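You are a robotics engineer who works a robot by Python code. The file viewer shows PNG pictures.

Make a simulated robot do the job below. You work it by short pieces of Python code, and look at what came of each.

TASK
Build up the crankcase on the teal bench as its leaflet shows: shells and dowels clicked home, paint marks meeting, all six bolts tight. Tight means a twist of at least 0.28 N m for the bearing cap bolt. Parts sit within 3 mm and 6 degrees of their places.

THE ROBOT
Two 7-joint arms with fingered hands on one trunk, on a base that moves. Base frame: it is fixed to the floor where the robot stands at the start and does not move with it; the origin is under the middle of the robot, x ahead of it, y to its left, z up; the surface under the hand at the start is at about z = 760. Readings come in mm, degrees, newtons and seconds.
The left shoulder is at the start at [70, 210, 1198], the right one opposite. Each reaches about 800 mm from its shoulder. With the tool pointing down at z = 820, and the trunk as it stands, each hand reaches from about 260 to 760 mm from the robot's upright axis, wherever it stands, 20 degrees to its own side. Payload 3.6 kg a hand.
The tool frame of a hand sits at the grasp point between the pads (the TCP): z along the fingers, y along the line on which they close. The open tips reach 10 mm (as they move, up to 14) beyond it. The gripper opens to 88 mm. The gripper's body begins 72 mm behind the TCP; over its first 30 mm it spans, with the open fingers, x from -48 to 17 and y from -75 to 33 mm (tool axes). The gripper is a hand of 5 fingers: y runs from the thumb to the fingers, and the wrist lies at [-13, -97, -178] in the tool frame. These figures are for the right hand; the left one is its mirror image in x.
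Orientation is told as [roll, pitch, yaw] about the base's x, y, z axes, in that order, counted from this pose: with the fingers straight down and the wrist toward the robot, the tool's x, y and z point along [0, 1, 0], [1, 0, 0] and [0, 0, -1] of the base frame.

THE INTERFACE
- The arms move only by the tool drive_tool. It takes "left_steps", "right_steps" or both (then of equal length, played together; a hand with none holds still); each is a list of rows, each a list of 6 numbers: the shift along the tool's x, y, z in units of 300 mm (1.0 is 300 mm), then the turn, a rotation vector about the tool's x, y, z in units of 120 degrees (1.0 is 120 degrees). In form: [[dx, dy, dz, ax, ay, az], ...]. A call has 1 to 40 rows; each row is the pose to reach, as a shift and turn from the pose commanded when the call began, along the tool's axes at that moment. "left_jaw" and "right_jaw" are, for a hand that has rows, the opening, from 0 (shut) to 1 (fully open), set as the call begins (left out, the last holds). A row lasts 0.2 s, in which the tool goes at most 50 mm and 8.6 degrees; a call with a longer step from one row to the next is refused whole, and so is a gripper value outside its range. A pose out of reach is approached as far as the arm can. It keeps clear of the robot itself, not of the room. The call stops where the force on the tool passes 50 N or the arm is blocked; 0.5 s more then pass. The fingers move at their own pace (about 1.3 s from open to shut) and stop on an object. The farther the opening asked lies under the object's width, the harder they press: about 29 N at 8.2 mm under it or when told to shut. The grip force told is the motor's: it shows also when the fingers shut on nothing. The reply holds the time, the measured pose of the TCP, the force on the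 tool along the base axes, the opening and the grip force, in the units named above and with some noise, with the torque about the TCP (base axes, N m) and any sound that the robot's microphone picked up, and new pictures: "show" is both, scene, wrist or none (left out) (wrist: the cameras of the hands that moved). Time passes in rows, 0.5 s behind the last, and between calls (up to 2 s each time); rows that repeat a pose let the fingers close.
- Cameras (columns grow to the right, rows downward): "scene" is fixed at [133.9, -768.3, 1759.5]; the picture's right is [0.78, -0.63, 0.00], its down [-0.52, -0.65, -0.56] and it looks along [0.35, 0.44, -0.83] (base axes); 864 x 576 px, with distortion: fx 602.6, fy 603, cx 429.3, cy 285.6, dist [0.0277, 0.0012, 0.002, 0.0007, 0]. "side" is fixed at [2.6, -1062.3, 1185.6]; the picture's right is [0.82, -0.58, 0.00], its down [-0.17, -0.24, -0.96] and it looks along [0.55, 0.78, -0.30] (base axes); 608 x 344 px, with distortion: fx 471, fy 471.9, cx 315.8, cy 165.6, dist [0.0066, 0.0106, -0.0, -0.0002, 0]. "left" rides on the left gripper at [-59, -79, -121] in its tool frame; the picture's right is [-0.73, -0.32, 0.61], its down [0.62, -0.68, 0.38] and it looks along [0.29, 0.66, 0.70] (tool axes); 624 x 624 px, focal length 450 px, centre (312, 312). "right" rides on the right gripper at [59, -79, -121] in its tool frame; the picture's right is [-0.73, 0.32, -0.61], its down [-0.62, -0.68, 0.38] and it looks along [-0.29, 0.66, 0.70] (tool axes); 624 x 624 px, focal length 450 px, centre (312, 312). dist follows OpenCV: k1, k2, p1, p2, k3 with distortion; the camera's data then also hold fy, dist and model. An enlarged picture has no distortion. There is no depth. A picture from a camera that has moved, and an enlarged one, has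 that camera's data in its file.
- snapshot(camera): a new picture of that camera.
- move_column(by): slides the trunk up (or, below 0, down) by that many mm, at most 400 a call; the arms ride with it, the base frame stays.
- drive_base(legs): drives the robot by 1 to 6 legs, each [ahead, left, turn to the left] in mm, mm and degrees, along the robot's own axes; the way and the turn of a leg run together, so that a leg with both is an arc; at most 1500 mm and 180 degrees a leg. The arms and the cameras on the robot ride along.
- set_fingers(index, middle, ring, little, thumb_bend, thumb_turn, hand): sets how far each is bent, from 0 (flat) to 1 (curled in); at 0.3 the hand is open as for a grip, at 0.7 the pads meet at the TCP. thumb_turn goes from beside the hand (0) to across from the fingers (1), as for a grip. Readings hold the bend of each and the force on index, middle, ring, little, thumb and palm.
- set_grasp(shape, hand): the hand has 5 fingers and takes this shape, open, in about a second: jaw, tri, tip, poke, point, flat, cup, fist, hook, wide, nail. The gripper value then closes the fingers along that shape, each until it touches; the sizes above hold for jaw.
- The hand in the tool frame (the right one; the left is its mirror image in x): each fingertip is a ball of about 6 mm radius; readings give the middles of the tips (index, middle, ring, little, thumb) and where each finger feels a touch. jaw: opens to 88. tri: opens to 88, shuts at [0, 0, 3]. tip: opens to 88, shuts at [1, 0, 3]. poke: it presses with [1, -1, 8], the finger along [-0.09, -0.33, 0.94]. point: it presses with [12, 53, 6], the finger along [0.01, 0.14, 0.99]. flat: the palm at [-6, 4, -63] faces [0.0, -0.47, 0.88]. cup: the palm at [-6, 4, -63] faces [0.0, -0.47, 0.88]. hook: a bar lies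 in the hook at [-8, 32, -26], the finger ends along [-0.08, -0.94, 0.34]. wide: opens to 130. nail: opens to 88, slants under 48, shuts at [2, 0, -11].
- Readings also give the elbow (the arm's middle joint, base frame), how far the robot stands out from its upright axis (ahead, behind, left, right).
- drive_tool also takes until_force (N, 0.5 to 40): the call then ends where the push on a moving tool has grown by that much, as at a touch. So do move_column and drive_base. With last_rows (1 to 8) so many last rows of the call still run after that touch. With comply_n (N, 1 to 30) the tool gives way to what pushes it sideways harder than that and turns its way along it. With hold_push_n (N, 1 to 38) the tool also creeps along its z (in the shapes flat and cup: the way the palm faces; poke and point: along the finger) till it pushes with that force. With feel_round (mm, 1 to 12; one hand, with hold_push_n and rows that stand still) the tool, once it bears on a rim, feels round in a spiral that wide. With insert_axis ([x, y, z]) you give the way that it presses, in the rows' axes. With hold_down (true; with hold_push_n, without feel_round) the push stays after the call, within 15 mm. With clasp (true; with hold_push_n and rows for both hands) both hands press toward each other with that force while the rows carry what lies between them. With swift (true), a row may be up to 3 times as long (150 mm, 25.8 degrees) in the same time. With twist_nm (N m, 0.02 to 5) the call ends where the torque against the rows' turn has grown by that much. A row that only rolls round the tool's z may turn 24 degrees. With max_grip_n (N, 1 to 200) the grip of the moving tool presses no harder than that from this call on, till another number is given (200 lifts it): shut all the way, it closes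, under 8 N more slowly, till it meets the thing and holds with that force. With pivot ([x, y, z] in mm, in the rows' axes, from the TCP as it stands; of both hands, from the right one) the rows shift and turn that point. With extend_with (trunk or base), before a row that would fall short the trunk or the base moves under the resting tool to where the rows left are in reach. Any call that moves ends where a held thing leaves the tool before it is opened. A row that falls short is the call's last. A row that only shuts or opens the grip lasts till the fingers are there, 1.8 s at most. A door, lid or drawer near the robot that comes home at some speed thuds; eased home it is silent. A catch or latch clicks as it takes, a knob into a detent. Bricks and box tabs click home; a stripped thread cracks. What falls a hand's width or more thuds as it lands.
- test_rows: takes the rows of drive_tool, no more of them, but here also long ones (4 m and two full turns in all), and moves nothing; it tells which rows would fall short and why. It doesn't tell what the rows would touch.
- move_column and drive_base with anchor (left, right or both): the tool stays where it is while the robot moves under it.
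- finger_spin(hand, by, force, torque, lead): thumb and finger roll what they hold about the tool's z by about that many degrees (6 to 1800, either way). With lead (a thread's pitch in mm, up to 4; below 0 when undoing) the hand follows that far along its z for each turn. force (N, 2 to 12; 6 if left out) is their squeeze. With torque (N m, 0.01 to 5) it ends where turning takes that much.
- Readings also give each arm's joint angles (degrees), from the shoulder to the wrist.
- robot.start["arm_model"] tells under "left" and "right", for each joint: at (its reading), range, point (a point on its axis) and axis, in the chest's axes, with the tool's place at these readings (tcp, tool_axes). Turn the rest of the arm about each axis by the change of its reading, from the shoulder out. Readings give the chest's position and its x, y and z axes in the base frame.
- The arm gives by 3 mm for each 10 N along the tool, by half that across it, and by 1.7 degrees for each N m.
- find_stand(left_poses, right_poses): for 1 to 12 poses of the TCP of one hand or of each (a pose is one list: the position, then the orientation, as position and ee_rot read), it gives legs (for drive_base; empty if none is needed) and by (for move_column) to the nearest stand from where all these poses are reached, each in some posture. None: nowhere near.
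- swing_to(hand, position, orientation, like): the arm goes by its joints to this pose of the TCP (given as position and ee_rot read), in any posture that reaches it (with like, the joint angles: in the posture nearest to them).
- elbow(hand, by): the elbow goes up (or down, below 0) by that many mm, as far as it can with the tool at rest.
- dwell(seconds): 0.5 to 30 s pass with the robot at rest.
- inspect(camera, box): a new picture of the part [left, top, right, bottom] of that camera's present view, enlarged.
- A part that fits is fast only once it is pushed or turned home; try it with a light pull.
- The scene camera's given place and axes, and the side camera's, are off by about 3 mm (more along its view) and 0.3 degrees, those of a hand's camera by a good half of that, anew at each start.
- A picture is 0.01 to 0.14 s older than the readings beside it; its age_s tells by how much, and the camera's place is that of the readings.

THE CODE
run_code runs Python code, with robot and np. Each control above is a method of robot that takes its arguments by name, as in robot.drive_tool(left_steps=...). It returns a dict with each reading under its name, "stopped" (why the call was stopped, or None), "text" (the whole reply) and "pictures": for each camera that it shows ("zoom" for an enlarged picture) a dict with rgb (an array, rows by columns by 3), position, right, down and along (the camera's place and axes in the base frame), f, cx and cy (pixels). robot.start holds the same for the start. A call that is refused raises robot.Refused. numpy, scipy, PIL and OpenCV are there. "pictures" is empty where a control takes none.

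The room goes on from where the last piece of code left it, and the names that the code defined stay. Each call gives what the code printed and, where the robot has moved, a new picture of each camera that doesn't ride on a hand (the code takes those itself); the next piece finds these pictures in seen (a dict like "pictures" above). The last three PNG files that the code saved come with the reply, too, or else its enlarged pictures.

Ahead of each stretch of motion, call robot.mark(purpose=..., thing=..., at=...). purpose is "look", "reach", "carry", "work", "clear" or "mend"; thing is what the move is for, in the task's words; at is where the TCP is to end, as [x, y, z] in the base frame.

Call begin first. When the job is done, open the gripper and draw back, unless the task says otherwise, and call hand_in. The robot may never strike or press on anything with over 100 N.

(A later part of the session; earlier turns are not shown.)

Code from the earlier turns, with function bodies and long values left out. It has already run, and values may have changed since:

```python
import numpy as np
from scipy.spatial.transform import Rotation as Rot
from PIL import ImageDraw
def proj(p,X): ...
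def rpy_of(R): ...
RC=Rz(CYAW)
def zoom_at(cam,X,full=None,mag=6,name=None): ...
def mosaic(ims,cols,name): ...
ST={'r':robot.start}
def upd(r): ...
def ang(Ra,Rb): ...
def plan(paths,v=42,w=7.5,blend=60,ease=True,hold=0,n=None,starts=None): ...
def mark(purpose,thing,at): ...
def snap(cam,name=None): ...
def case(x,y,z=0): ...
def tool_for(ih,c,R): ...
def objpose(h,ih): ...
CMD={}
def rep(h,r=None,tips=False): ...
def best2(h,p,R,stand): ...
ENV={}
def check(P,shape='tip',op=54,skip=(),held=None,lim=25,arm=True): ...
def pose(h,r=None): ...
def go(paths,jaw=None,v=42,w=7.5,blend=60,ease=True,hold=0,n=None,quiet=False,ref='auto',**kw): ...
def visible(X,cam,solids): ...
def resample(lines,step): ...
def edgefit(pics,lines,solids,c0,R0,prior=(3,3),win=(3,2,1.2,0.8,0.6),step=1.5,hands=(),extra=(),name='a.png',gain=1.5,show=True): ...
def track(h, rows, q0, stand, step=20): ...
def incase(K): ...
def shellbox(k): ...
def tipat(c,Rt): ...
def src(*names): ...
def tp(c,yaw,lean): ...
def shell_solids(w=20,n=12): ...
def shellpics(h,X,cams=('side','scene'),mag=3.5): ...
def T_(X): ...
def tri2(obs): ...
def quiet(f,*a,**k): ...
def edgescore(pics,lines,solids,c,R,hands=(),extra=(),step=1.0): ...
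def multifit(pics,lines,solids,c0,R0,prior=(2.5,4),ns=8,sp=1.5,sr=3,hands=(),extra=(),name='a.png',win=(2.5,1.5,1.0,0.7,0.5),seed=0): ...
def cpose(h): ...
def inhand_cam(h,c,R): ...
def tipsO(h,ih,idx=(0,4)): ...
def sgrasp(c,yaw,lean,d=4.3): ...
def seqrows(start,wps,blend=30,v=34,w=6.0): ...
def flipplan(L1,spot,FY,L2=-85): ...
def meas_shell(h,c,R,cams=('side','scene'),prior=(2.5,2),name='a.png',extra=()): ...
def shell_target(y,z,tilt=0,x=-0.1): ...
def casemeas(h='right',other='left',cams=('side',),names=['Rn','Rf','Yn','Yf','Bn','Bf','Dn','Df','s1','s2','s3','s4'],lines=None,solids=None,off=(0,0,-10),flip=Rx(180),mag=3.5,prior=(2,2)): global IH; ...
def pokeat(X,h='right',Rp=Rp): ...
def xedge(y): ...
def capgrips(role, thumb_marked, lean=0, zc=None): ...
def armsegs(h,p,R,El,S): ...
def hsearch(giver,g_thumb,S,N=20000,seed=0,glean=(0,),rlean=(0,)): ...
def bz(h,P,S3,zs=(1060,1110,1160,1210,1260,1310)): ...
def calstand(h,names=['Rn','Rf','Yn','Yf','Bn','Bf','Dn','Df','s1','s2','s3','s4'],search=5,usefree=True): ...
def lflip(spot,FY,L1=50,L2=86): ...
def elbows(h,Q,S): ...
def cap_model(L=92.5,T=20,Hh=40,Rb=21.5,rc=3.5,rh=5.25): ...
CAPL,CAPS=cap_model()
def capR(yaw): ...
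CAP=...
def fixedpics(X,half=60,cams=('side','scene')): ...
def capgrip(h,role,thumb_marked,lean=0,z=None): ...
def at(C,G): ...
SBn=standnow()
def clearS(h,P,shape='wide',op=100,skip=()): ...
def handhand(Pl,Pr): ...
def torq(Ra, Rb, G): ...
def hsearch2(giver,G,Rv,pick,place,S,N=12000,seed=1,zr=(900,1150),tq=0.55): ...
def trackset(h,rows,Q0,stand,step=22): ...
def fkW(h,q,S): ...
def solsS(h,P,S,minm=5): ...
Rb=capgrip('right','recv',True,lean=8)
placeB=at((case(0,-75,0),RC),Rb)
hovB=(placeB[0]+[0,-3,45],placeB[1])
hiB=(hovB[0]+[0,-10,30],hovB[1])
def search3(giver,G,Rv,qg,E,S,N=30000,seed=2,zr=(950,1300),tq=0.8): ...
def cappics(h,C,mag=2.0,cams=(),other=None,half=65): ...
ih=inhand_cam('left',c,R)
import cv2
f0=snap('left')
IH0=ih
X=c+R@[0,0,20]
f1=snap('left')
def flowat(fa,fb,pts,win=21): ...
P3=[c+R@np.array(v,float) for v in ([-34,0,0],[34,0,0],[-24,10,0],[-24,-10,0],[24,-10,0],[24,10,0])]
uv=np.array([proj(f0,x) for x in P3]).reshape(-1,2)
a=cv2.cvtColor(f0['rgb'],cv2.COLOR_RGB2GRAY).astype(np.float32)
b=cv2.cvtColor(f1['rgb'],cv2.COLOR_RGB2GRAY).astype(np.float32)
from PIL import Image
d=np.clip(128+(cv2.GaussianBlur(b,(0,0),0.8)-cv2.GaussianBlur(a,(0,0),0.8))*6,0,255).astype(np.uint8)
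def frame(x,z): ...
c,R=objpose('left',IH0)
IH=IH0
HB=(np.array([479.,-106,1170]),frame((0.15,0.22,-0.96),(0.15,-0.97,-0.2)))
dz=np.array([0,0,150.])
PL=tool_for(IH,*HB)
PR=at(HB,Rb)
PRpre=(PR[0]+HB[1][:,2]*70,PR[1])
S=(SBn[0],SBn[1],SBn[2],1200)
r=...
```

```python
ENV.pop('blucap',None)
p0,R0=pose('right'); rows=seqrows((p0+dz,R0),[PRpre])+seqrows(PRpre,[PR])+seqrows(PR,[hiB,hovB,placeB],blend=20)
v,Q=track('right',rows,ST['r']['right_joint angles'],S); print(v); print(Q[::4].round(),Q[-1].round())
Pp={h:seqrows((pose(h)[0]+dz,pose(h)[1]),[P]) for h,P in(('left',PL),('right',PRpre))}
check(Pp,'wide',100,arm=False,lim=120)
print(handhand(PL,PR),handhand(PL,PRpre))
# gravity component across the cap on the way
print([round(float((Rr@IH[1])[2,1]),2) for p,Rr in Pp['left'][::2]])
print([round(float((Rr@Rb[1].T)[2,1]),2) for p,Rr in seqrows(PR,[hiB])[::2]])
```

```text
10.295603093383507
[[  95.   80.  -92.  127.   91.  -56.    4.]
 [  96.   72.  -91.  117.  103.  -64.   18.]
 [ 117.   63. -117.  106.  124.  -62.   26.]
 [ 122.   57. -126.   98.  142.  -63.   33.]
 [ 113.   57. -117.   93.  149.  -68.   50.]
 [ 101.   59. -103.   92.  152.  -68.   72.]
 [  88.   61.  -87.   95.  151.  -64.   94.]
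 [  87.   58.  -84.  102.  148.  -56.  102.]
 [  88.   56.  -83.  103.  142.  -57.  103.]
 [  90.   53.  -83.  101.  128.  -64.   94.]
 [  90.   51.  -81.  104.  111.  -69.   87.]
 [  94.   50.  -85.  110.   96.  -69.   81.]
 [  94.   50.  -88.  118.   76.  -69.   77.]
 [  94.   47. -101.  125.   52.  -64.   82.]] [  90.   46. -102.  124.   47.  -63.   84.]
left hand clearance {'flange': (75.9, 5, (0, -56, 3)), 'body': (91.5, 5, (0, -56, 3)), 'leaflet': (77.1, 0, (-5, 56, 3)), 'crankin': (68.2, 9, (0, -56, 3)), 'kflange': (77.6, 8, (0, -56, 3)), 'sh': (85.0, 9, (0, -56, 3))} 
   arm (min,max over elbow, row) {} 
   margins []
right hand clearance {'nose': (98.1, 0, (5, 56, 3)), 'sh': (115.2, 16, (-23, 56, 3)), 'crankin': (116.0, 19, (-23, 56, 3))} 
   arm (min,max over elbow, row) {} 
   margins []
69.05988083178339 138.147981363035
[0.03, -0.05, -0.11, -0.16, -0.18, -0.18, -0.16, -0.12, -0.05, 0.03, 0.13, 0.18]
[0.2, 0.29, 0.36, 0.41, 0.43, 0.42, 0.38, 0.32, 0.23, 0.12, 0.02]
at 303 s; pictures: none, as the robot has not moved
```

```python
mark('carry','blue bearing cap',PL[0])
upd(robot.set_grasp(shape='wide',hand='right'))
r=upd(robot.move_column(by=150)); CMD.clear(); rep('left',tips=True); print(r['left_touch']); rep('right',tips=True)
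f2=snap('left'); print(flowat(f1,f2,uv))
Image.fromarray(np.hstack([cv2.resize(f[ 'rgb'][250:580,220:480],None,fx=3,fy=3) for f in (f1,f2)])).save('a.png')
```

```text
t=306.6 left p=[703.54  57.06 977.42] rpy=[-8.45  0.53  4.53] F=[ 0.1  0.  -3.8] T=[-0.07  0.02  0.  ] w=84.4 g=22.2 ff=[15.3, 7.1, 0.1, 0.1, 21.3, 0.0] q=[105.8, 34.2, -122.9, 86.6, 67.3, -47.7, 84.1] cz=1201.1
  tips [[-4.6, 49.8, 1.4], [10.4, 50.1, 2.6], [23.4, 46.0, -0.1], [36.4, 46.0, -14.7], [0.2, -52.1, 0.1]] bend [0.31, 0.3, 0.34, 0.35, 0.3, 0.97]
[[-5.5, 45.7, -7.6], [9.4, 46.2, 3.8], None, None, [-0.4, -46.5, -7.8]]
t=306.6 right p=[ 412.72 -306.2  1033.81] rpy=[ 0.07  0.22 35.18] F=[ 0.3 -0.4  0.9] T=[-0.01  0.05 -0.02] w=129.6 g=0.1 ff=[0.1, 0.1, 0.0, 0.0, 0.0, 0.0] q=[94.2, 81.2, -91.5, 129.3, 89.9, -54.7, 3.6] cz=1201.1
  tips [[4.8, 70.3, -11.7], [-9.2, 70.6, -11.1], [-22.5, 69.7, -13.9], [-39.1, 65.1, -31.1], [0.2, -70.5, -12.5]] bend [0.13, 0.15, 0.12, 0.0, 0.0, 1.0]
[[-0.18  0.25]
 [ 0.55  0.75]
 [-0.02  0.23]
 [-0.07 -0.17]
 [-0.41  0.28]
 [-0.23  0.53]]
at 307 s; pictures: scene, side, a.png
```

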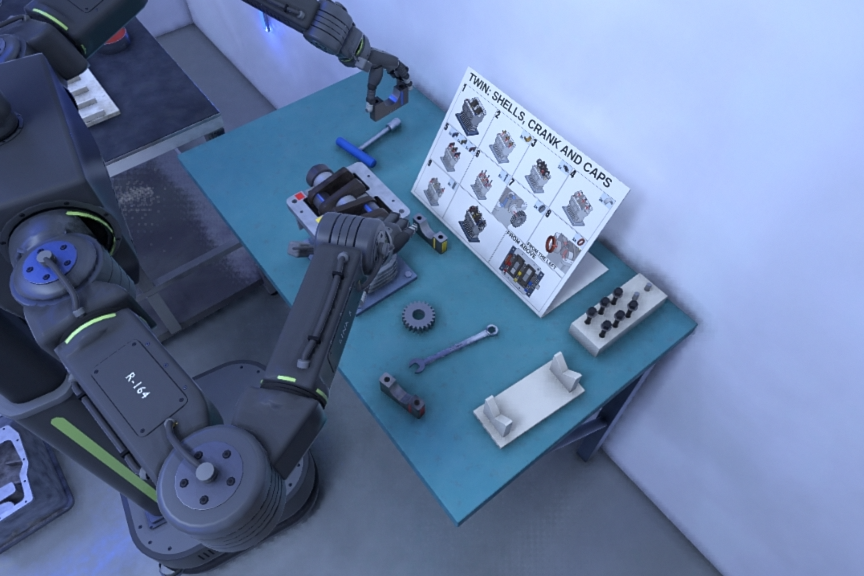

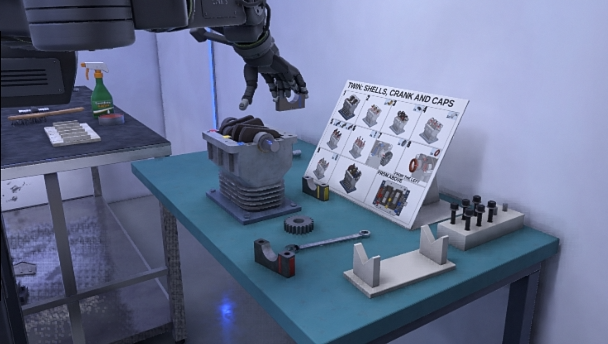

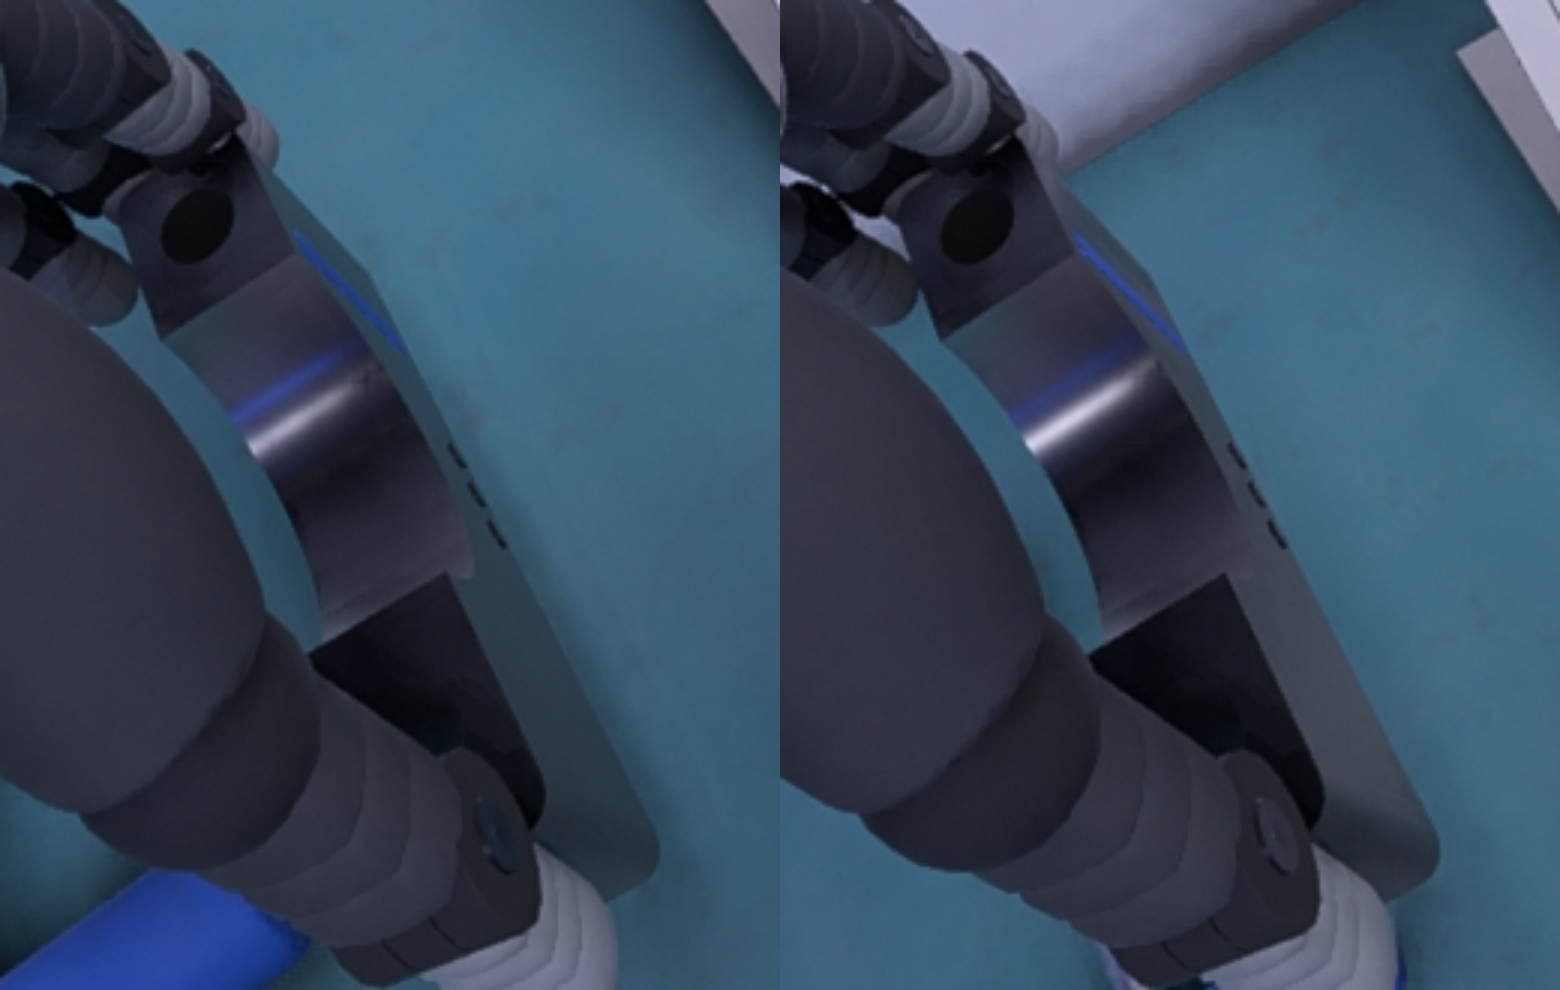

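```python
PL=tool_for(IH,*HB); PR=at(HB,Rb); PRpre=(PR[0]+HB[1][:,2]*45,PR[1])
Pp,rows=plan({'left':[PL],'right':[PRpre]},v=34,w=6.5); r=robot.test_rows(**rows); tx=[l for l in r['text'].split('\n') if 'fingertips at' not in l]; print(len(Pp['left']),tx)
if tx==['every row is in reach']:
    mark('carry','blue bearing cap',PL[0])
    r=go({'left':[PL],'right':[PRpre]},jaw={'right':114/130},v=34,w=6.5,max_grip_n=200)
    print(r['left_touch'],r['left_fingertips'],r['right_fingertips'])
    C=objpose('left',IH); pj=cappics('left',C,mag=1.6,cams=('scene','side'),other='right',half=80)
    c,R=multifit(pj,CAPL,CAPS,*C,hands=('left','right'),name='a.png',ns=4,prior=(3,4))
    ih=inhand_cam('left',c,R); print(ih[0],Rot.from_matrix(ih[1]).as_euler('xyz',degrees=True)); print(tipsO('left',ih,(0,1,2,3,4)))
```

```text
24 ['every row is in reach']
t=312.8 left p=[ 479.4  -116.56 1169.29] rpy=[  34.22  -74.97 -127.77] F=[ 0.2  0.  -3.4] T=[0.02 0.05 0.02] w=84.0 g=21.5 ff=[12.8, 7.1, 0.0, 0.1, 22.8, 0.1] q=[40.5, 30.4, -40.1, 108.1, -32.0, 35.0, 92.1] cz=1198.0
   err [ 0.36 -0.17  0.7 ] 0.27 meas-cmd [ 0.37 -0.17  0.7 ] 0.27 rows 24
t=312.8 right p=[ 491.43 -180.8  1156.1 ] rpy=[145.36  74.52  55.19] F=[-0.5 -0.4  0.4] T=[-0.01  0.01 -0.01] w=114.4 g=0.1 ff=[0.0, 0.0, 0.0, 0.1, 0.0, 0.0] q=[91.3, 60.4, -89.3, 101.5, 151.2, -57.9, 98.5] cz=1198.0
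   err [-0.54  1.26  1.59] 0.23 meas-cmd [-0.75  1.7   2.16] 0.31 rows 24
[[-5.6, 45.5, -7.0], [9.6, 45.0, 3.6], None, None, [-0.7, -47.6, -7.1]] [[-4.9, 49.6, 2.4], [8.4, 48.4, 3.8], [23.4, 46.0, -0.1], [36.4, 46.0, -14.7], [-1.3, -52.7, -0.4]] [[5.0, 62.7, -5.5], [-8.3, 62.9, -3.7], [-23.1, 63.3, -8.2], [-37.4, 60.1, -26.4], [-1.0, -63.3, -6.2]]
scores [np.float64(0.67), np.float64(0.67), np.float64(0.49), np.float64(0.27)]
   0.674 [ 480.67 -107.25 1168.01] [133.87  75.11  51.06]
   0.674 [ 480.49 -107.38 1168.24] [133.87  74.9   51.23]
   0.489 [ 480.96 -105.92 1168.89] [133.89  73.85  51.54]
edgefit [ 480.72 -107.23 1167.97] [133.91  75.14  51.03] d [ 0.06  0.02 -0.03 -0.01  0.03 -0.07] n [75, 257, 131, 264] med 0.08
[-0.34 -3.35 -9.19] [-10.73  -0.36 -89.82]
[[-52.89  -6.53  10.9 ]
 [-51.64   6.27  14.74]
 [-49.22  21.73  13.69]
 [-49.27  37.22   1.76]
 [ 49.4   -2.67   8.12]]
at 313 s; pictures: scene, side
```

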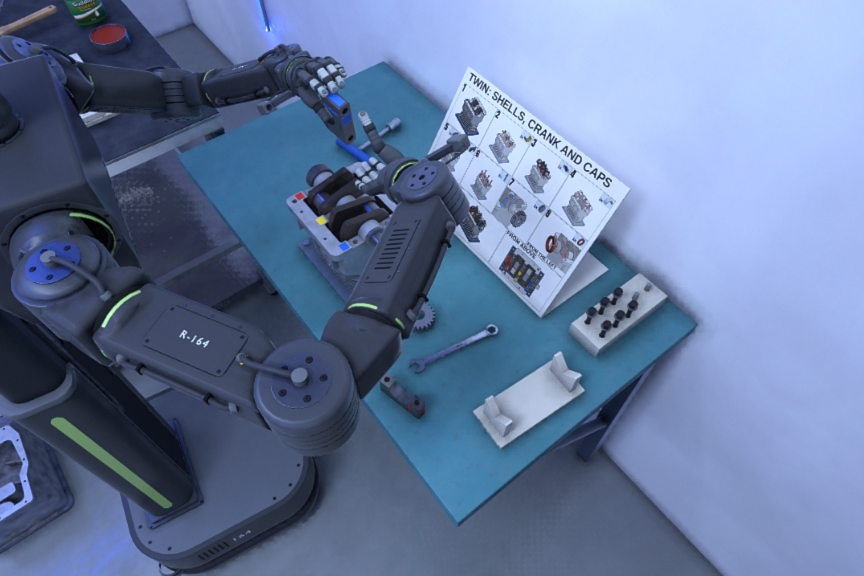

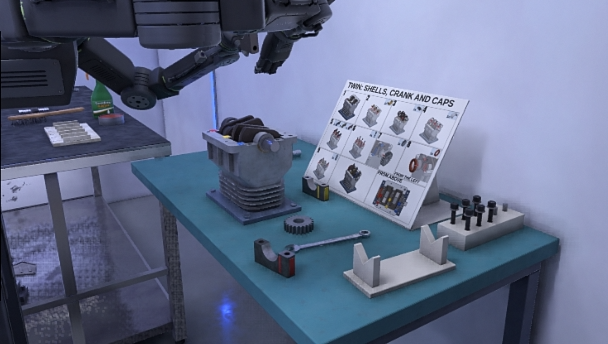

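```python
def show4(pj,lines,solids,c,R,name='a.png',gain=1.5):
    X,T=resample(lines,1.5); ims=[]
    for p in pj:
        im=Image.fromarray(np.clip(p['rgb']*float(gain),0,255).astype(np.uint8)); d=ImageDraw.Draw(im); v=visible(X,R.T@(np.array(p['position'])-c),solids)
        for u,v_ in proj(p,c+X[v]@R.T): d.ellipse([u-0.9,v_-0.9,u+0.9,v_+0.9],fill=(255,30,30))
        ims.append(im)
    mosaic(ims,2 if len(ims)==4 else len(ims),name)
pk=[pj[0],pj[1],pj[3]]
c,R=multifit(pk,CAPL,CAPS,c,R,hands=('left','right'),name='a.png',ns=4,prior=(3,4))
print(tipsO('left',inhand_cam('left',c,R),(0,1,2,3,4))); print(tipsO('right',inhand_cam('right',c,R),(0,1,2,3,4)))
cr,Rr=quiet(edgefit,[pj[3]],CAPL,CAPS,c,R,prior=(3,3),win=(1.5,1,0.7,0.5),hands=('right',),show=False); print('right cam only',(cr-c)@R,np.degrees(Rot.from_matrix(R.T@Rr).as_rotvec()))
print(cpose('right')[0]-pose('right')[0],cpose('left')[0]-pose('left')[0])
```

```text
scores [np.float64(0.73), np.float64(0.73), np.float64(0.41), np.float64(0.36)]
   0.725 [ 480.69 -107.16 1167.85] [133.96  75.15  51.14]
   0.725 [ 480.7  -107.16 1167.84] [133.96  75.16  51.13]
   0.41 [ 481.18 -106.01 1167.53] [122.77  75.03  41.65]
edgefit [ 480.74 -107.15 1167.82] [133.99  75.18  51.11] d [ 0.05  0.01 -0.03 -0.02  0.02 -0.07] n [74, 262, 256] med 0.06
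[[-53.05  -6.56  10.96]
 [-51.81   6.24  14.8 ]
 [-49.4   21.7   13.74]
 [-49.47  37.19   1.81]
 [ 49.23  -2.63   8.16]]
[[ 61.33   4.9   79.12]
 [ 61.4   -8.06  75.62]
 [ 61.79 -23.32  78.17]
 [ 58.86 -39.83  94.45]
 [-64.66  -0.59  81.68]]
right cam only [ 0.03 -0.03 -0.56] [ 0.14 -0.08  0.  ]
[0.26 1.02 0.13] [ 0.72 -0.35 -0.01]
at 313 s; pictures: a.png
```

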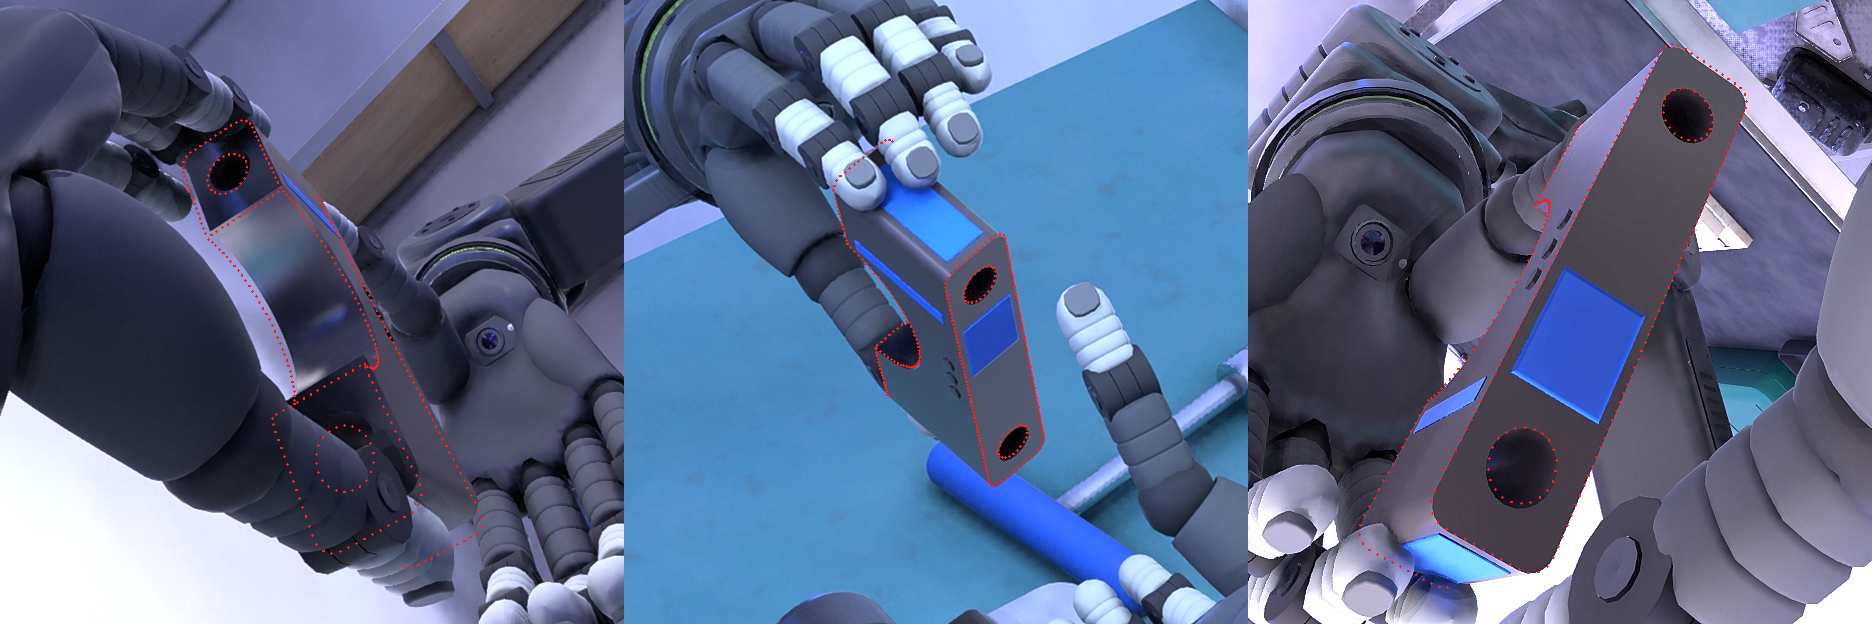

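```python
IH=inhand_cam('left',c,R); Ch=(c,R)
def recvpose(h,C,G,yoff=-0.9):
    P=at(C,G); p=P[0]-P[1][:,1]*yoff
    pc_,Rc_=cpose(h); p0,R0=pose(h); dR=P[1]@Rc_.T
    return p0+(p-pc_),dR@R0
Rb2=capgrip('right','recv',True,8,31.0); print(Rb2[0],Rb[0],ang(Rb2[1],Rb[1]))
T=recvpose('right',Ch,Rb2); print(T[0]-pose('right')[0],ang(T[1],pose('right')[1]))
mark('reach','blue bearing cap',T[0])
r=go({'right':[T]},v=18,ref='meas')
pj=cappics('left',Ch,mag=1.6,cams=('scene',),other='right',half=80)
c,R=multifit(pj,CAPL,CAPS,*Ch,hands=('left','right'),name='a.png',ns=2,prior=(2,2))
print(tipsO('left',inhand_cam('left',c,R),(0,1,2,3,4))); print(tipsO('right',inhand_cam('right',c,R),(0,1,2,3,4)))
```

```text
[ 0.    1.21 33.19] [ 0.    1.21 33.69] 0.0
[-5.03 40.6   5.04] 1.368798358490135
t=314.2 right p=[ 486.06 -140.56 1161.09] rpy=[143.64  75.08  52.79] F=[-1.1  0.2 -0.2] T=[-0.02  0.04  0.02] w=114.4 g=0.1 ff=[0.0, 0.0, 0.0, 0.0, 0.0, 0.0] q=[92.6, 57.8, -89.7, 106.6, 147.9, -51.3, 104.7] cz=1198.0
   err [-0.34 -0.36 -0.05] 0.4 meas-cmd [-1.01  0.64  1.24] 0.39 rows 5
scores [np.float64(0.82), np.float64(0.82)]
   0.817 [ 480.49 -109.26 1169.36] [135.48  74.81  50.8 ]
   0.816 [ 480.49 -109.28 1169.39] [135.36  74.83  50.66]
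edgefit [ 480.5  -109.28 1169.4 ] [135.38  74.83  50.67] d [ 0.01 -0.02  0.04 -0.03 -0.01 -0.03] n [226, 178, 201] med 0.12
[[-50.43  -5.86   8.81]
 [-50.71   7.86  13.6 ]
 [-47.31  22.51  11.03]
 [-47.25  37.62  -1.38]
 [ 50.8   -1.54   7.19]]
[[ 64.41   4.79  38.38]
 [ 64.44  -8.24  35.17]
 [ 64.68 -23.44  38.05]
 [ 61.37 -39.57  54.63]
 [-61.65   0.23  39.08]]
at 314 s; pictures: scene, side, a.png
```

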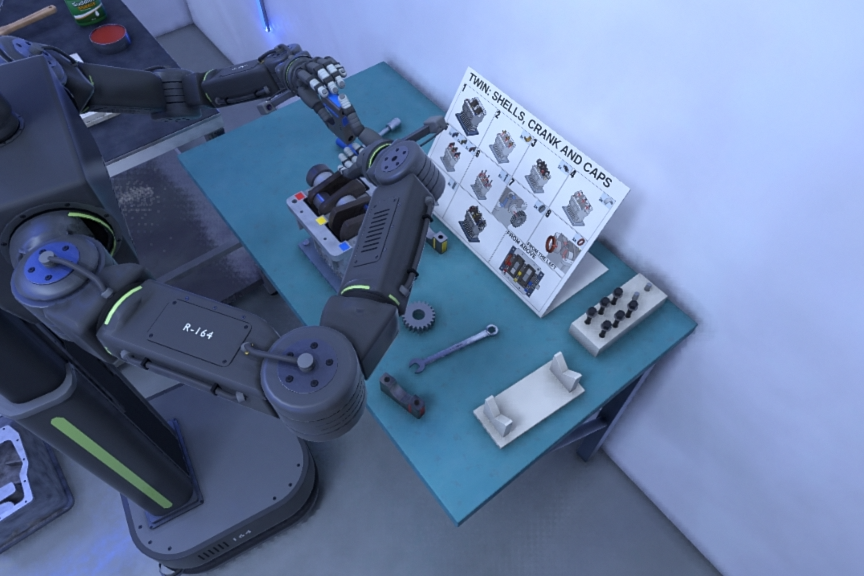

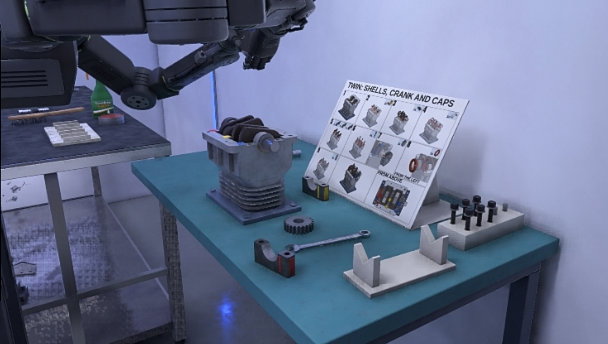

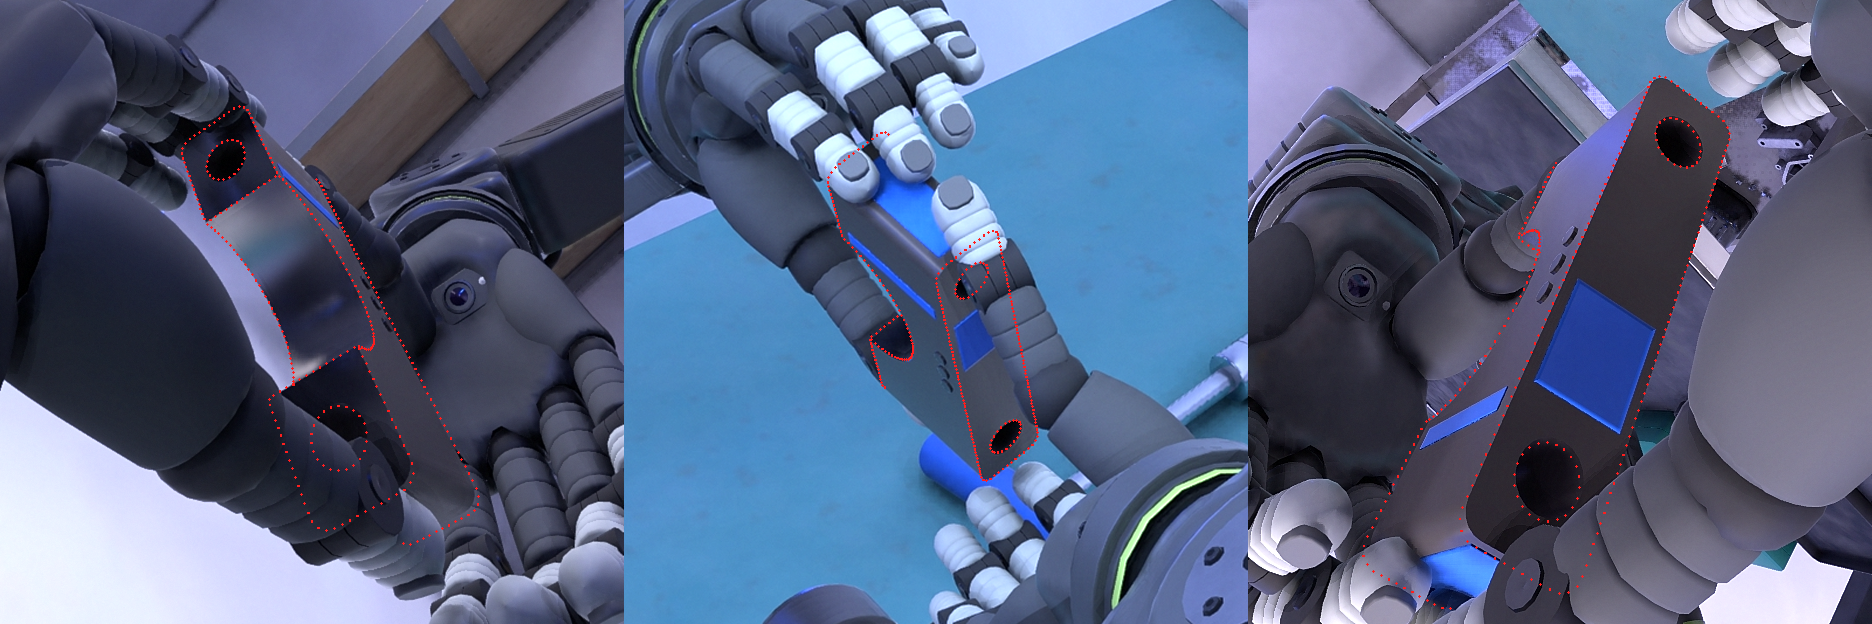

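```python
Ch=(c,R); IH=inhand_cam('left',c,R)
d=R@np.array([-0.7,0.3,-1.5]); p0,R0=pose('right')
r=go({'right':[(p0+d,R0)]},jaw={'right':78/130},n=1,hold=4,ref='meas',max_grip_n=200)
rep('left',tips=True); print(r['right_fingertips'],r['right_touch'],r['left_touch'])
pj=cappics('left',Ch,mag=1.6,cams=('scene',),other='right',half=80)
c,R=multifit(pj,CAPL,CAPS,*Ch,hands=('left','right'),name='a.png',ns=3,prior=(2,2))
print(tipsO('left',inhand_cam('left',c,R),(0,1,2,3,4))); print(tipsO('right',inhand_cam('right',c,R),(0,1,2,3,4)))
```

```text
t=315.8 right p=[ 485.21 -140.88 1163.37] rpy=[143.64  74.98  52.87] F=[ 0.  -3.7  3.1] T=[ 0.01 -0.05 -0.03] w=82.8 g=19.5 ff=[17.5, 9.3, 0.0, 0.0, 31.0, 0.0] q=[92.9, 57.8, -89.6, 106.7, 147.8, -51.2, 105.0] cz=1198.0
   err [-0.86 -1.66  1.26] 0.13 meas-cmd [-1.33 -1.36  1.87] 0.29 rows 5
t=315.8 left p=[ 480.21 -115.19 1168.11] rpy=[  33.51  -74.94 -127.  ] F=[ 0.3  2.6 -7.3] T=[0.12 0.08 0.07] w=85.1 g=26.1 ff=[14.7, 7.8, 0.1, 0.0, 29.3, 0.0] q=[40.5, 30.7, -40.1, 108.3, -32.0, 34.8, 92.3] cz=1198.0
  tips [[-4.8, 48.1, 1.7], [9.3, 47.9, 4.5], [23.4, 46.0, -0.1], [36.4, 46.0, -14.7], [-0.8, -54.3, 0.1]] bend [0.33, 0.32, 0.34, 0.35, 0.3, 0.97]
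[[4.1, 52.7, 0.9], [-9.1, 50.3, 3.6], [-22.6, 43.6, 0.0], [-35.4, 43.9, -14.2], [0.9, -49.0, 0.7]] [[6.3, 47.7, -7.5], [-9.0, 47.5, 2.2], None, None, [0.9, -43.7, -7.4]] [[-6.0, 43.3, -6.2], [8.7, 43.6, 3.9], None, None, [0.5, -48.3, -6.5]]
scores [np.float64(0.72), np.float64(0.72), np.float64(0.72)]
   0.722 [ 481.09 -108.61 1167.3 ] [135.16  74.9   51.23]
   0.72 [ 481.1  -108.61 1167.28] [135.15  74.89  51.19]
   0.715 [ 481.12 -108.64 1167.28] [134.64  75.01  50.65]
edgefit [ 481.13 -108.64 1167.26] [134.9   74.93  50.9 ] d [ 0.04 -0.03 -0.05 -0.06 -0.04 -0.07] n [196, 139, 146] med 0.11
[[-50.25  -5.99   8.08]
 [-49.92   7.45  13.17]
 [-47.94  22.1   10.95]
 [-47.92  37.34  -1.29]
 [ 52.17  -2.48   6.42]]
[[ 51.19   4.11  32.33]
 [ 48.67  -8.66  28.1 ]
 [ 41.88 -22.44  30.12]
 [ 42.15 -36.83  42.7 ]
 [-50.53   1.68  32.8 ]]
at 316 s; pictures: scene, side, a.png
```

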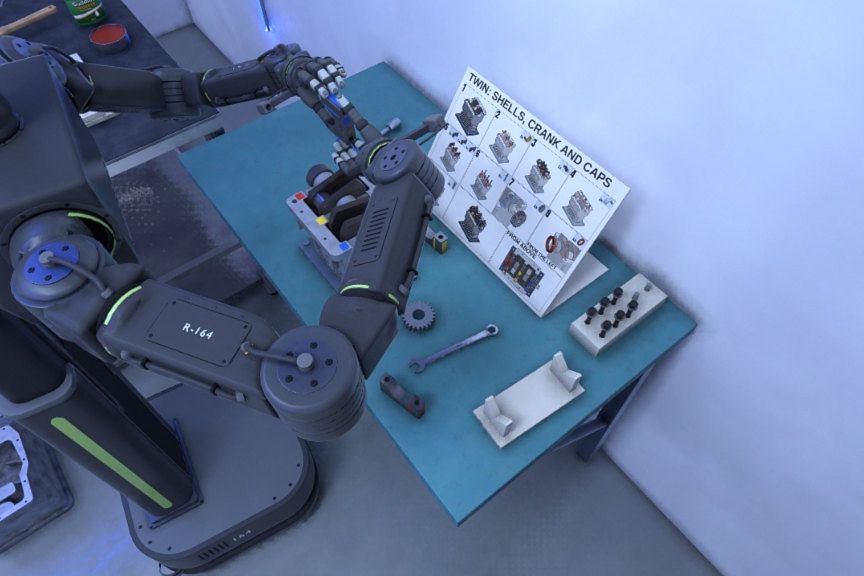

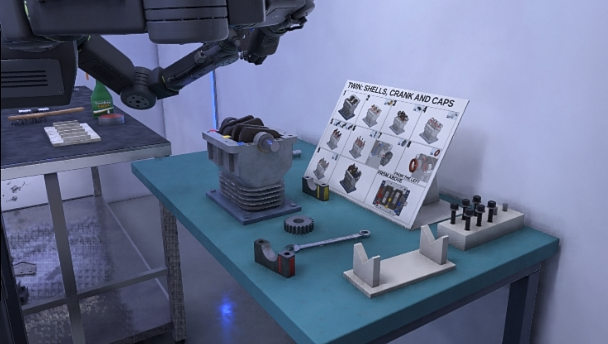

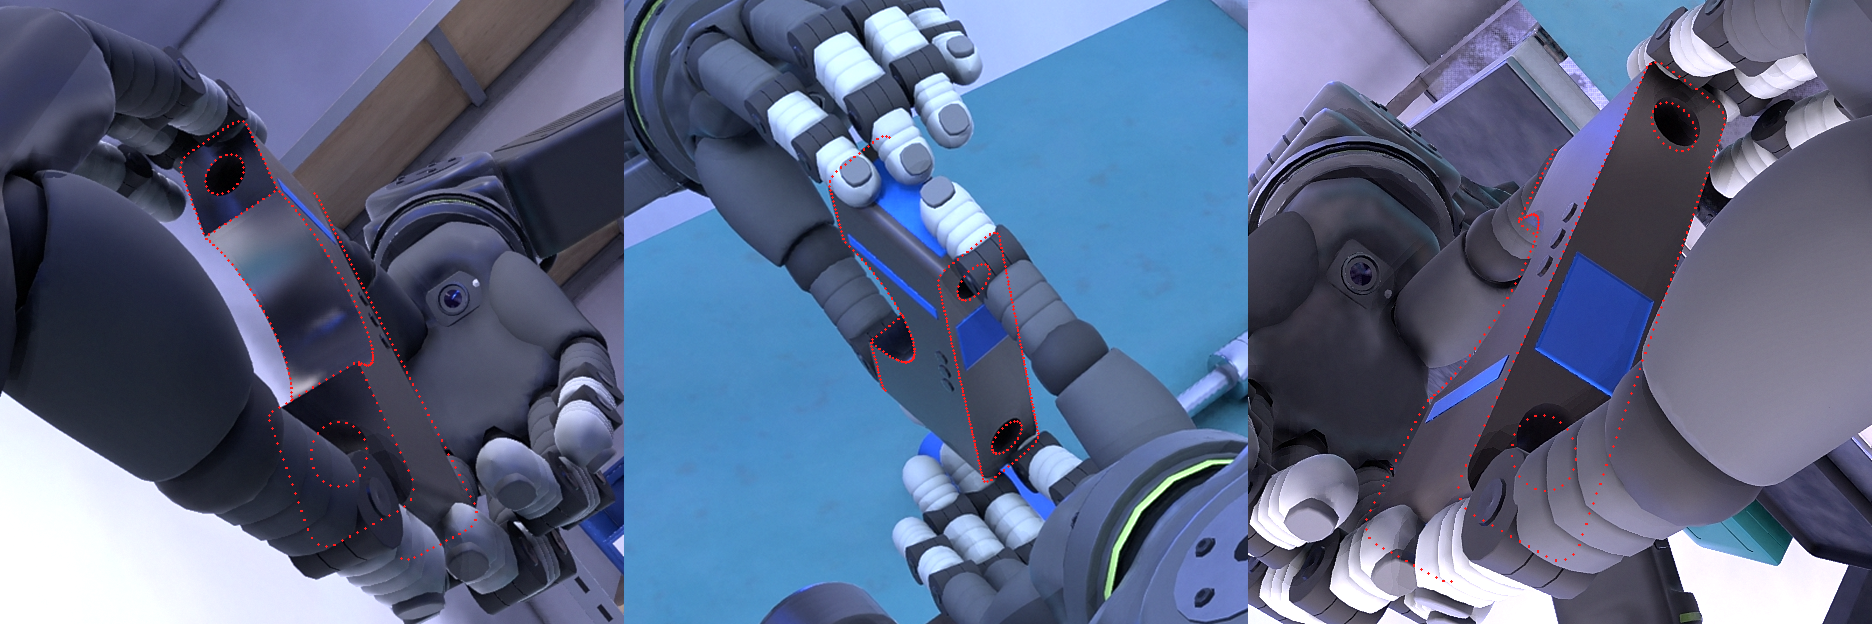

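```python
IHr=inhand_cam('right',c,R); Ch=(c,R); print(IHr[0],Rot.from_matrix(IHr[1]).as_euler('xyz',degrees=True))
print({k:(v[0].round(1),v[1].round(2)) if isinstance(v,tuple) else v for k,v in CAP.items()})
for k in ENV: print(k,[np.round(a,0) if np.size(a)<5 else 'R' for a in ENV[k]])
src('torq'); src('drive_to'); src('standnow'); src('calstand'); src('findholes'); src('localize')
```

```text
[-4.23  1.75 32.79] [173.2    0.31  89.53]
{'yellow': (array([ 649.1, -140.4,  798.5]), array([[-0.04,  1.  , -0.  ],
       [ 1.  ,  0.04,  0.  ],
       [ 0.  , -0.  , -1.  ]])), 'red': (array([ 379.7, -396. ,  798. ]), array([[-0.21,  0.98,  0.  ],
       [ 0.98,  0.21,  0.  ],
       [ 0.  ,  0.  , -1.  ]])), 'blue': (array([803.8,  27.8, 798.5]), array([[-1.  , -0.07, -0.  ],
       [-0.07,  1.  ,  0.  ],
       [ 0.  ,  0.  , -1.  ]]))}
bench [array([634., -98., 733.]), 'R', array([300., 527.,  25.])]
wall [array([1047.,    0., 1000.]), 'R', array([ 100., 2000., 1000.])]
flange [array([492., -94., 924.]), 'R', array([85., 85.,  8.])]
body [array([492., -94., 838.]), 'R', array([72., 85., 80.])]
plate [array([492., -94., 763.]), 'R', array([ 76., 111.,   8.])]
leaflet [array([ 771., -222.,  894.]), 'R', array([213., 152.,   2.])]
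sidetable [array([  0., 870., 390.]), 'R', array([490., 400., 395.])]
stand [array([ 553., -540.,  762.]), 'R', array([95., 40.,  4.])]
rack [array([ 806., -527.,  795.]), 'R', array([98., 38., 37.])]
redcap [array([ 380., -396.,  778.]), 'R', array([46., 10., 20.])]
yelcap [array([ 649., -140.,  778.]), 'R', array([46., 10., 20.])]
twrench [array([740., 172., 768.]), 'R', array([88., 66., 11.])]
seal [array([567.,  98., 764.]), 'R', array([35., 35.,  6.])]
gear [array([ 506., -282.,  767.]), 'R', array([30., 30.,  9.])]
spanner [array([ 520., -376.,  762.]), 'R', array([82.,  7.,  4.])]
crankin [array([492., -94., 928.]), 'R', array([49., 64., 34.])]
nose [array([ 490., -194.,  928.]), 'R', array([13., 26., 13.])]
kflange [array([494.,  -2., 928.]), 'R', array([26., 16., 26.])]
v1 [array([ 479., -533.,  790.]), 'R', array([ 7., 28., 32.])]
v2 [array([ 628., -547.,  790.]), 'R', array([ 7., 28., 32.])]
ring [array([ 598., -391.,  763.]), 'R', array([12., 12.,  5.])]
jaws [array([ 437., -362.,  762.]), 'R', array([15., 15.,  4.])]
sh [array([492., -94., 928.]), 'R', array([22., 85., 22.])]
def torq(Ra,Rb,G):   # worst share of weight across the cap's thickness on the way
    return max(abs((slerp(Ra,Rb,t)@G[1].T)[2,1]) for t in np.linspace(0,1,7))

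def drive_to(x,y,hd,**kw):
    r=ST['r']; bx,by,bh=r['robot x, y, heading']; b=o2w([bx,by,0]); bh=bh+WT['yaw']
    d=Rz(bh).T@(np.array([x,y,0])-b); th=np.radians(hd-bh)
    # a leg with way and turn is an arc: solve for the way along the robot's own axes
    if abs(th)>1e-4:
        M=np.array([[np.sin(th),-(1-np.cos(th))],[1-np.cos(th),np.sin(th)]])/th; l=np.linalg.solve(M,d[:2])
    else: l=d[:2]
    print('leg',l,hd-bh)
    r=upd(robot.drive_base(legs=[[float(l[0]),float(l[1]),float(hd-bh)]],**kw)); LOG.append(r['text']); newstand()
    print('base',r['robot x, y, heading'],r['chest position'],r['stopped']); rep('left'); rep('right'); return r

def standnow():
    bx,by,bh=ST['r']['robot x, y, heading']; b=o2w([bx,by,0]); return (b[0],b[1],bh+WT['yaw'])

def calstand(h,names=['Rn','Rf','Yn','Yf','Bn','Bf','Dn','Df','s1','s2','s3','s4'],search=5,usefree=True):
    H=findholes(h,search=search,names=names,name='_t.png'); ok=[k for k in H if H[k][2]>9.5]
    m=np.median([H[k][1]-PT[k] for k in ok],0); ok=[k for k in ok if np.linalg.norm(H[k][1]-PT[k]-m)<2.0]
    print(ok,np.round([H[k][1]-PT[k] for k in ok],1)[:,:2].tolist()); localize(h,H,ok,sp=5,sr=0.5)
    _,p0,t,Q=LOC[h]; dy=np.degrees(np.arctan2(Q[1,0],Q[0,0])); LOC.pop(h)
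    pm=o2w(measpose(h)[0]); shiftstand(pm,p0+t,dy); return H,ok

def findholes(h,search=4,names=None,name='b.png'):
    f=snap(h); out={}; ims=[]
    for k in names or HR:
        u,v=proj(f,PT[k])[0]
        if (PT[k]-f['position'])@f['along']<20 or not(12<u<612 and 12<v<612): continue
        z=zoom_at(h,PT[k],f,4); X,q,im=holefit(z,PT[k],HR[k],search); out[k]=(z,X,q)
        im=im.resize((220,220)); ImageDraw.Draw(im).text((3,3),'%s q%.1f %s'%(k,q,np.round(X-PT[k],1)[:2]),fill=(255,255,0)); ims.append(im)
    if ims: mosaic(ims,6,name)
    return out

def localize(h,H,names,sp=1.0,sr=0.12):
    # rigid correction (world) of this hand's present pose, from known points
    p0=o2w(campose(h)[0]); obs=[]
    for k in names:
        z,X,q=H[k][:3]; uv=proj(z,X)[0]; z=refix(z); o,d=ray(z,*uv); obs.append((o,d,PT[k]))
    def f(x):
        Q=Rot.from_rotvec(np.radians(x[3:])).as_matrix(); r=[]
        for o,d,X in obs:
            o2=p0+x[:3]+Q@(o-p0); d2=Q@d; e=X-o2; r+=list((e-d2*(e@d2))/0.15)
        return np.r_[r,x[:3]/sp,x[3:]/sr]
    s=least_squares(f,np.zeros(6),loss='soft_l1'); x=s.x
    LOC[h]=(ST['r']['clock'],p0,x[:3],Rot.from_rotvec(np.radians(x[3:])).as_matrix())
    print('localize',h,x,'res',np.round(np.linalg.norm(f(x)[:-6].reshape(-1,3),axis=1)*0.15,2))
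at 316 s; pictures: none, as the robot has not moved
```

```python
def caseP(y,z=0): return (case(0,y,z),RC)
for ln in(-20,-16,-12,-8,0,8):
    G=capgrip('right','give',True,ln); print(ln,'yel',clearS('right',at(CAP['yellow'],G),'wide',114,skip=('yelcap','bench')),'red',clearS('right',at(CAP['red'],G),'wide',114,skip=('redcap','bench')),rpy_of(at(CAP['yellow'],G)[1]))
import itertools,time
res=[]; t0=time.time()
for x,y,hd,zc in itertools.product((35,70,110,150),(0,-50,-100,-150),(-30,-20,-10,0),(1100,1150,1200)):
    S=(x,y,hd,zc)
    my=max((best2('right',*at(CAP['yellow'],capgrip('right','give',True,ln)),S)[0],ln) for ln in(-12,-8))
    if my[0]<5: continue
    mr=max((best2('right',*at(CAP['red'],capgrip('right','give',True,ln)),S)[0],ln) for ln in(-12,-8,0))
    ml=max((min(best2('left',*at(caseP(yy,zz),capgrip('left','recv',True,ln)),S)[0] for yy in(0,75) for zz in(0,60)),ln) for ln in(-8,0))
    res.append((min(my[0],mr[0],ml[0]),S,my,mr,ml))
res.sort(key=lambda t:-t[0]); print(time.time()-t0)
for t in res[:25]: print(round(t[0]),t[1],np.round(t[2]),np.round(t[3]),np.round(t[4]))
print([(round(t[0]),t[1],np.round(t[2:]).tolist()) for t in res if t[1][0]==35 and t[1][1]==0])
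```

```text
-20 yel (1.7155643881397467, 'flange') red (43.17002685007906, 'jaws') [-19.96  -0.09  92.14]
-16 yel (9.606289242284532, 'flange') red (42.07213029465, 'jaws') [-15.96  -0.09  92.14]
-12 yel (18.000095162832878, 'flange') red (41.053799434507894, 'jaws') [-11.96  -0.09  92.14]
-8 yel (26.282613605016465, 'flange') red (40.125283510439864, 'jaws') [-7.96 -0.09 92.14]
0 yel (26.589812203834235, 'leaflet') red (38.57735052237769, 'jaws') [ 0.04 -0.09 92.14]
8 yel (22.48264757558412, 'leaflet') red (37.50120775467236, 'jaws') [ 8.04 -0.09 92.14]
1.3161537647247314
25 (35, 0, 0, 1100) [ 34. -12.] [ 34. -12.] [25. -8.]
23 (35, 0, 0, 1150) [ 36. -12.] [ 24. -12.] [23. -8.]
21 (35, -50, 0, 1100) [ 37. -12.] [34. -8.] [21.  0.]
21 (35, 0, 0, 1200) [ 35. -12.] [ 31. -12.] [21. -8.]
19 (35, -50, 0, 1150) [ 37. -12.] [ 31. -12.] [19.  0.]
19 (35, -50, 0, 1200) [ 38. -12.] [ 36. -12.] [19. -8.]
19 (70, 0, 0, 1100) [ 38. -12.] [ 34. -12.] [19.  0.]
18 (35, 0, -10, 1100) [ 28. -12.] [ 20. -12.] [18.  0.]
18 (70, 0, 0, 1150) [ 40. -12.] [ 38. -12.] [18. -8.]
18 (70, 0, 0, 1200) [ 41. -12.] [ 32. -12.] [18. -8.]
17 (35, 0, -10, 1150) [ 27. -12.] [ 25. -12.] [17.  0.]
17 (35, -100, 0, 1100) [ 38. -12.] [27. -8.] [17.  0.]
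17 (35, -100, 0, 1150) [ 39. -12.] [32. -8.] [17.  0.]
17 (35, -100, 0, 1200) [ 37. -12.] [39. -8.] [17.  0.]
15 (110, 0, 0, 1100) [ 40. -12.] [31.  0.] [15.  0.]
15 (70, -50, 0, 1100) [ 40. -12.] [31.  0.] [15.  0.]
15 (110, 0, 0, 1150) [ 43. -12.] [36. -8.] [15.  0.]
15 (70, -50, 0, 1150) [ 41. -12.] [33. -8.] [15.  0.]
15 (70, -50, 0, 1200) [ 42. -12.] [ 39. -12.] [15.  0.]
14 (35, -150, 0, 1100) [ 38. -12.] [26.  0.] [14.  0.]
14 (70, 0, -10, 1100) [ 34. -12.] [ 21. -12.] [14.  0.]
13 (35, -50, -10, 1100) [ 30. -12.] [ 26. -12.] [13.  0.]
13 (35, -150, 0, 1150) [ 35. -12.] [32.  0.] [13.  0.]
13 (35, -150, 0, 1200) [ 29. -12.] [37.  0.] [13.  0.]
13 (70, 0, -10, 1150) [ 35. -12.] [ 26. -12.] [13.  0.]
[(25, (35, 0, 0, 1100), [[34.0, -12.0], [34.0, -12.0], [25.0, -8.0]]), (23, (35, 0, 0, 1150), [[36.0, -12.0], [24.0, -12.0], [23.0, -8.0]]), (21, (35, 0, 0, 1200), [[35.0, -12.0], [31.0, -12.0], [21.0, -8.0]]), (18, (35, 0, -10, 1100), [[28.0, -12.0], [20.0, -12.0], [18.0, 0.0]]), (17, (35, 0, -10, 1150), [[27.0, -12.0], [25.0, -12.0], [17.0, 0.0]])]
at 316 s; pictures: none, as the robot has not moved
```

```python
S2=(SBn[0],SBn[1],SBn[2],1148)
Gy=capgrip('right','give',True,-11); Ry_=capgrip('left','recv',True,-8,31)
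pickY=at(CAP['yellow'],Gy); placeY=at(caseP(0),Ry_); pickR=at(CAP['red'],Gy); placeR=at(caseP(75),Ry_)
for nm,h,P in(('pickY','right',pickY),('pickR','right',pickR),('placeY','left',placeY),('placeR','left',placeR)): b=best2(h,*P,S2); print(nm,P[0],rpy_of(P[1]),b[0],b[1].round(),b[2])
t0=time.time(); oY=hsearch2('right',Gy,Ry_,pickY,placeY,S2,N=9000,zr=(1000,1200)); print(time.time()-t0,len(oY))
for o in oY[:12]: print(np.round(o[:4],0),o[4].round(),o[5][:,0].round(2),o[5][:,2].round(2),o[6].round(),o[7].round())
```

```text
pickY [ 647.27 -140.41  790.19] [-10.96  -0.09  92.14] 25.104265847938905 [  79.    5. -120.   30.  -25.   56.   75.] 592.60466154036
pickR [ 377.87 -396.4   789.68] [-11.17  -0.07 102.04] 24.125329405271486 [  84.   72. -117.   93.  132.  -57. -120.] 454.5798422509175
placeY [492.36 -94.75 961.4 ] [-8.    0.   -1.16] 19.974927366018292 [ 125.   10. -127.  118.   68.  -58.  127.] 359.49341075406227
placeR [493.88 -19.76 961.4 ] [-8.    0.   -1.16] 15.629324818228497 [ 123.   27. -127.  128.   60.  -62.  122.] 313.08053520387415
6.423927068710327 70
[ 11.  35. 147.  43.] [ 520. -219. 1176.] [ 0.82 -0.37  0.45] [-0.24  0.49  0.84] [ 27.  23. -23.  99.  18.  40. 131.] [124.  22. -99. 109.  56. -45. 103.]
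[ 11.  33. 118.  75.] [ 606. -145. 1195.] [ 0.59 -0.24  0.77] [-0.24  0.86  0.46] [ 51.  19. -36.  73.   0.  48. 122.] [ 53.  20. -28. 105.  59. -40.  28.]
[ 10.  36.  81. 115.] [ 534.   47. 1181.] [0.33 0.2  0.92] [-0.07  0.98 -0.19] [ 69.  24. -66.  98.   2.  14.  93.] [ 19.  25.  -0. 108. -26.  44. 123.]
[ 10.  29. 106.  83.] [ 604.   83. 1172.] [ 0.59 -0.03  0.81] [-0.29  0.92  0.25] [  80.    6.  -89.   64. -126.  -48. -100.] [ 26.  28.  11. 111.  99. -47.  -2.]
[ 10.  31.  84. 115.] [ 542.  -22. 1099.] [0.35 0.14 0.93] [ 0.01  0.99 -0.15] [ 42.  23. -44.  99. -37.  26. 115.] [ 26.  34. -29.  95.   2.  50.  90.]
[ 10.  33. 107.  97.] [ 493. -179. 1131.] [ 0.37 -0.24  0.9 ] [0.   0.97 0.26] [ 20.  25. -14. 106. -23.  42. 118.] [ 31.  10. -24. 111.  94. -37. -20.]
[  9.  33.  96. 109.] [ 501.    3. 1167.] [ 0.28 -0.08  0.96] [0.05 1.   0.07] [ 33.  11. -34. 110. 124. -21. -53.] [ 24.  31.  -7. 111. -36.  47. 132.]
[  9.  38.  86. 123.] [ 508. -151. 1181.] [0.09 0.07 0.99] [ 0.11  0.99 -0.08] [ 35.  28. -18. 105. -39.  42. 116.] [ 50.  25. -47.  93.   3.  43.  79.]
[  9.  40.  96. 114.] [ 523.  -38. 1182.] [ 0.07 -0.1   0.99] [-0.   1.   0.1] [ 48.  24. -47.  98.   4.  34.  74.] [ 47.  47. -39. 104.  -1.  41.  92.]
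[  9.  34.  96. 114.] [ 467. -157. 1134.] [ 0.07 -0.1   0.99] [-0.   1.   0.1] [ 30.  39. -31. 106.  -1.  47.  83.] [ 28.  12. -23. 110. 123. -42. -60.]
[  8.  27.  83. 107.] [ 473. -217. 1195.] [0.36 0.22 0.91] [-0.25  0.96 -0.13] [ 58.  57. -48.  99.   1.  54. 117.] [ 30.   6. -41. 115.  62.   4.  -1.]
[  8.  31. 126.  93.] [ 543. -240. 1065.] [ 0.31 -0.57  0.76] [0.19 0.82 0.54] [ 19.  21. -18.  88.   6.  50.  90.] [ 83.  24. -89.  79.   9.  29. 101.]
at 316 s; pictures: none, as the robot has not moved
```

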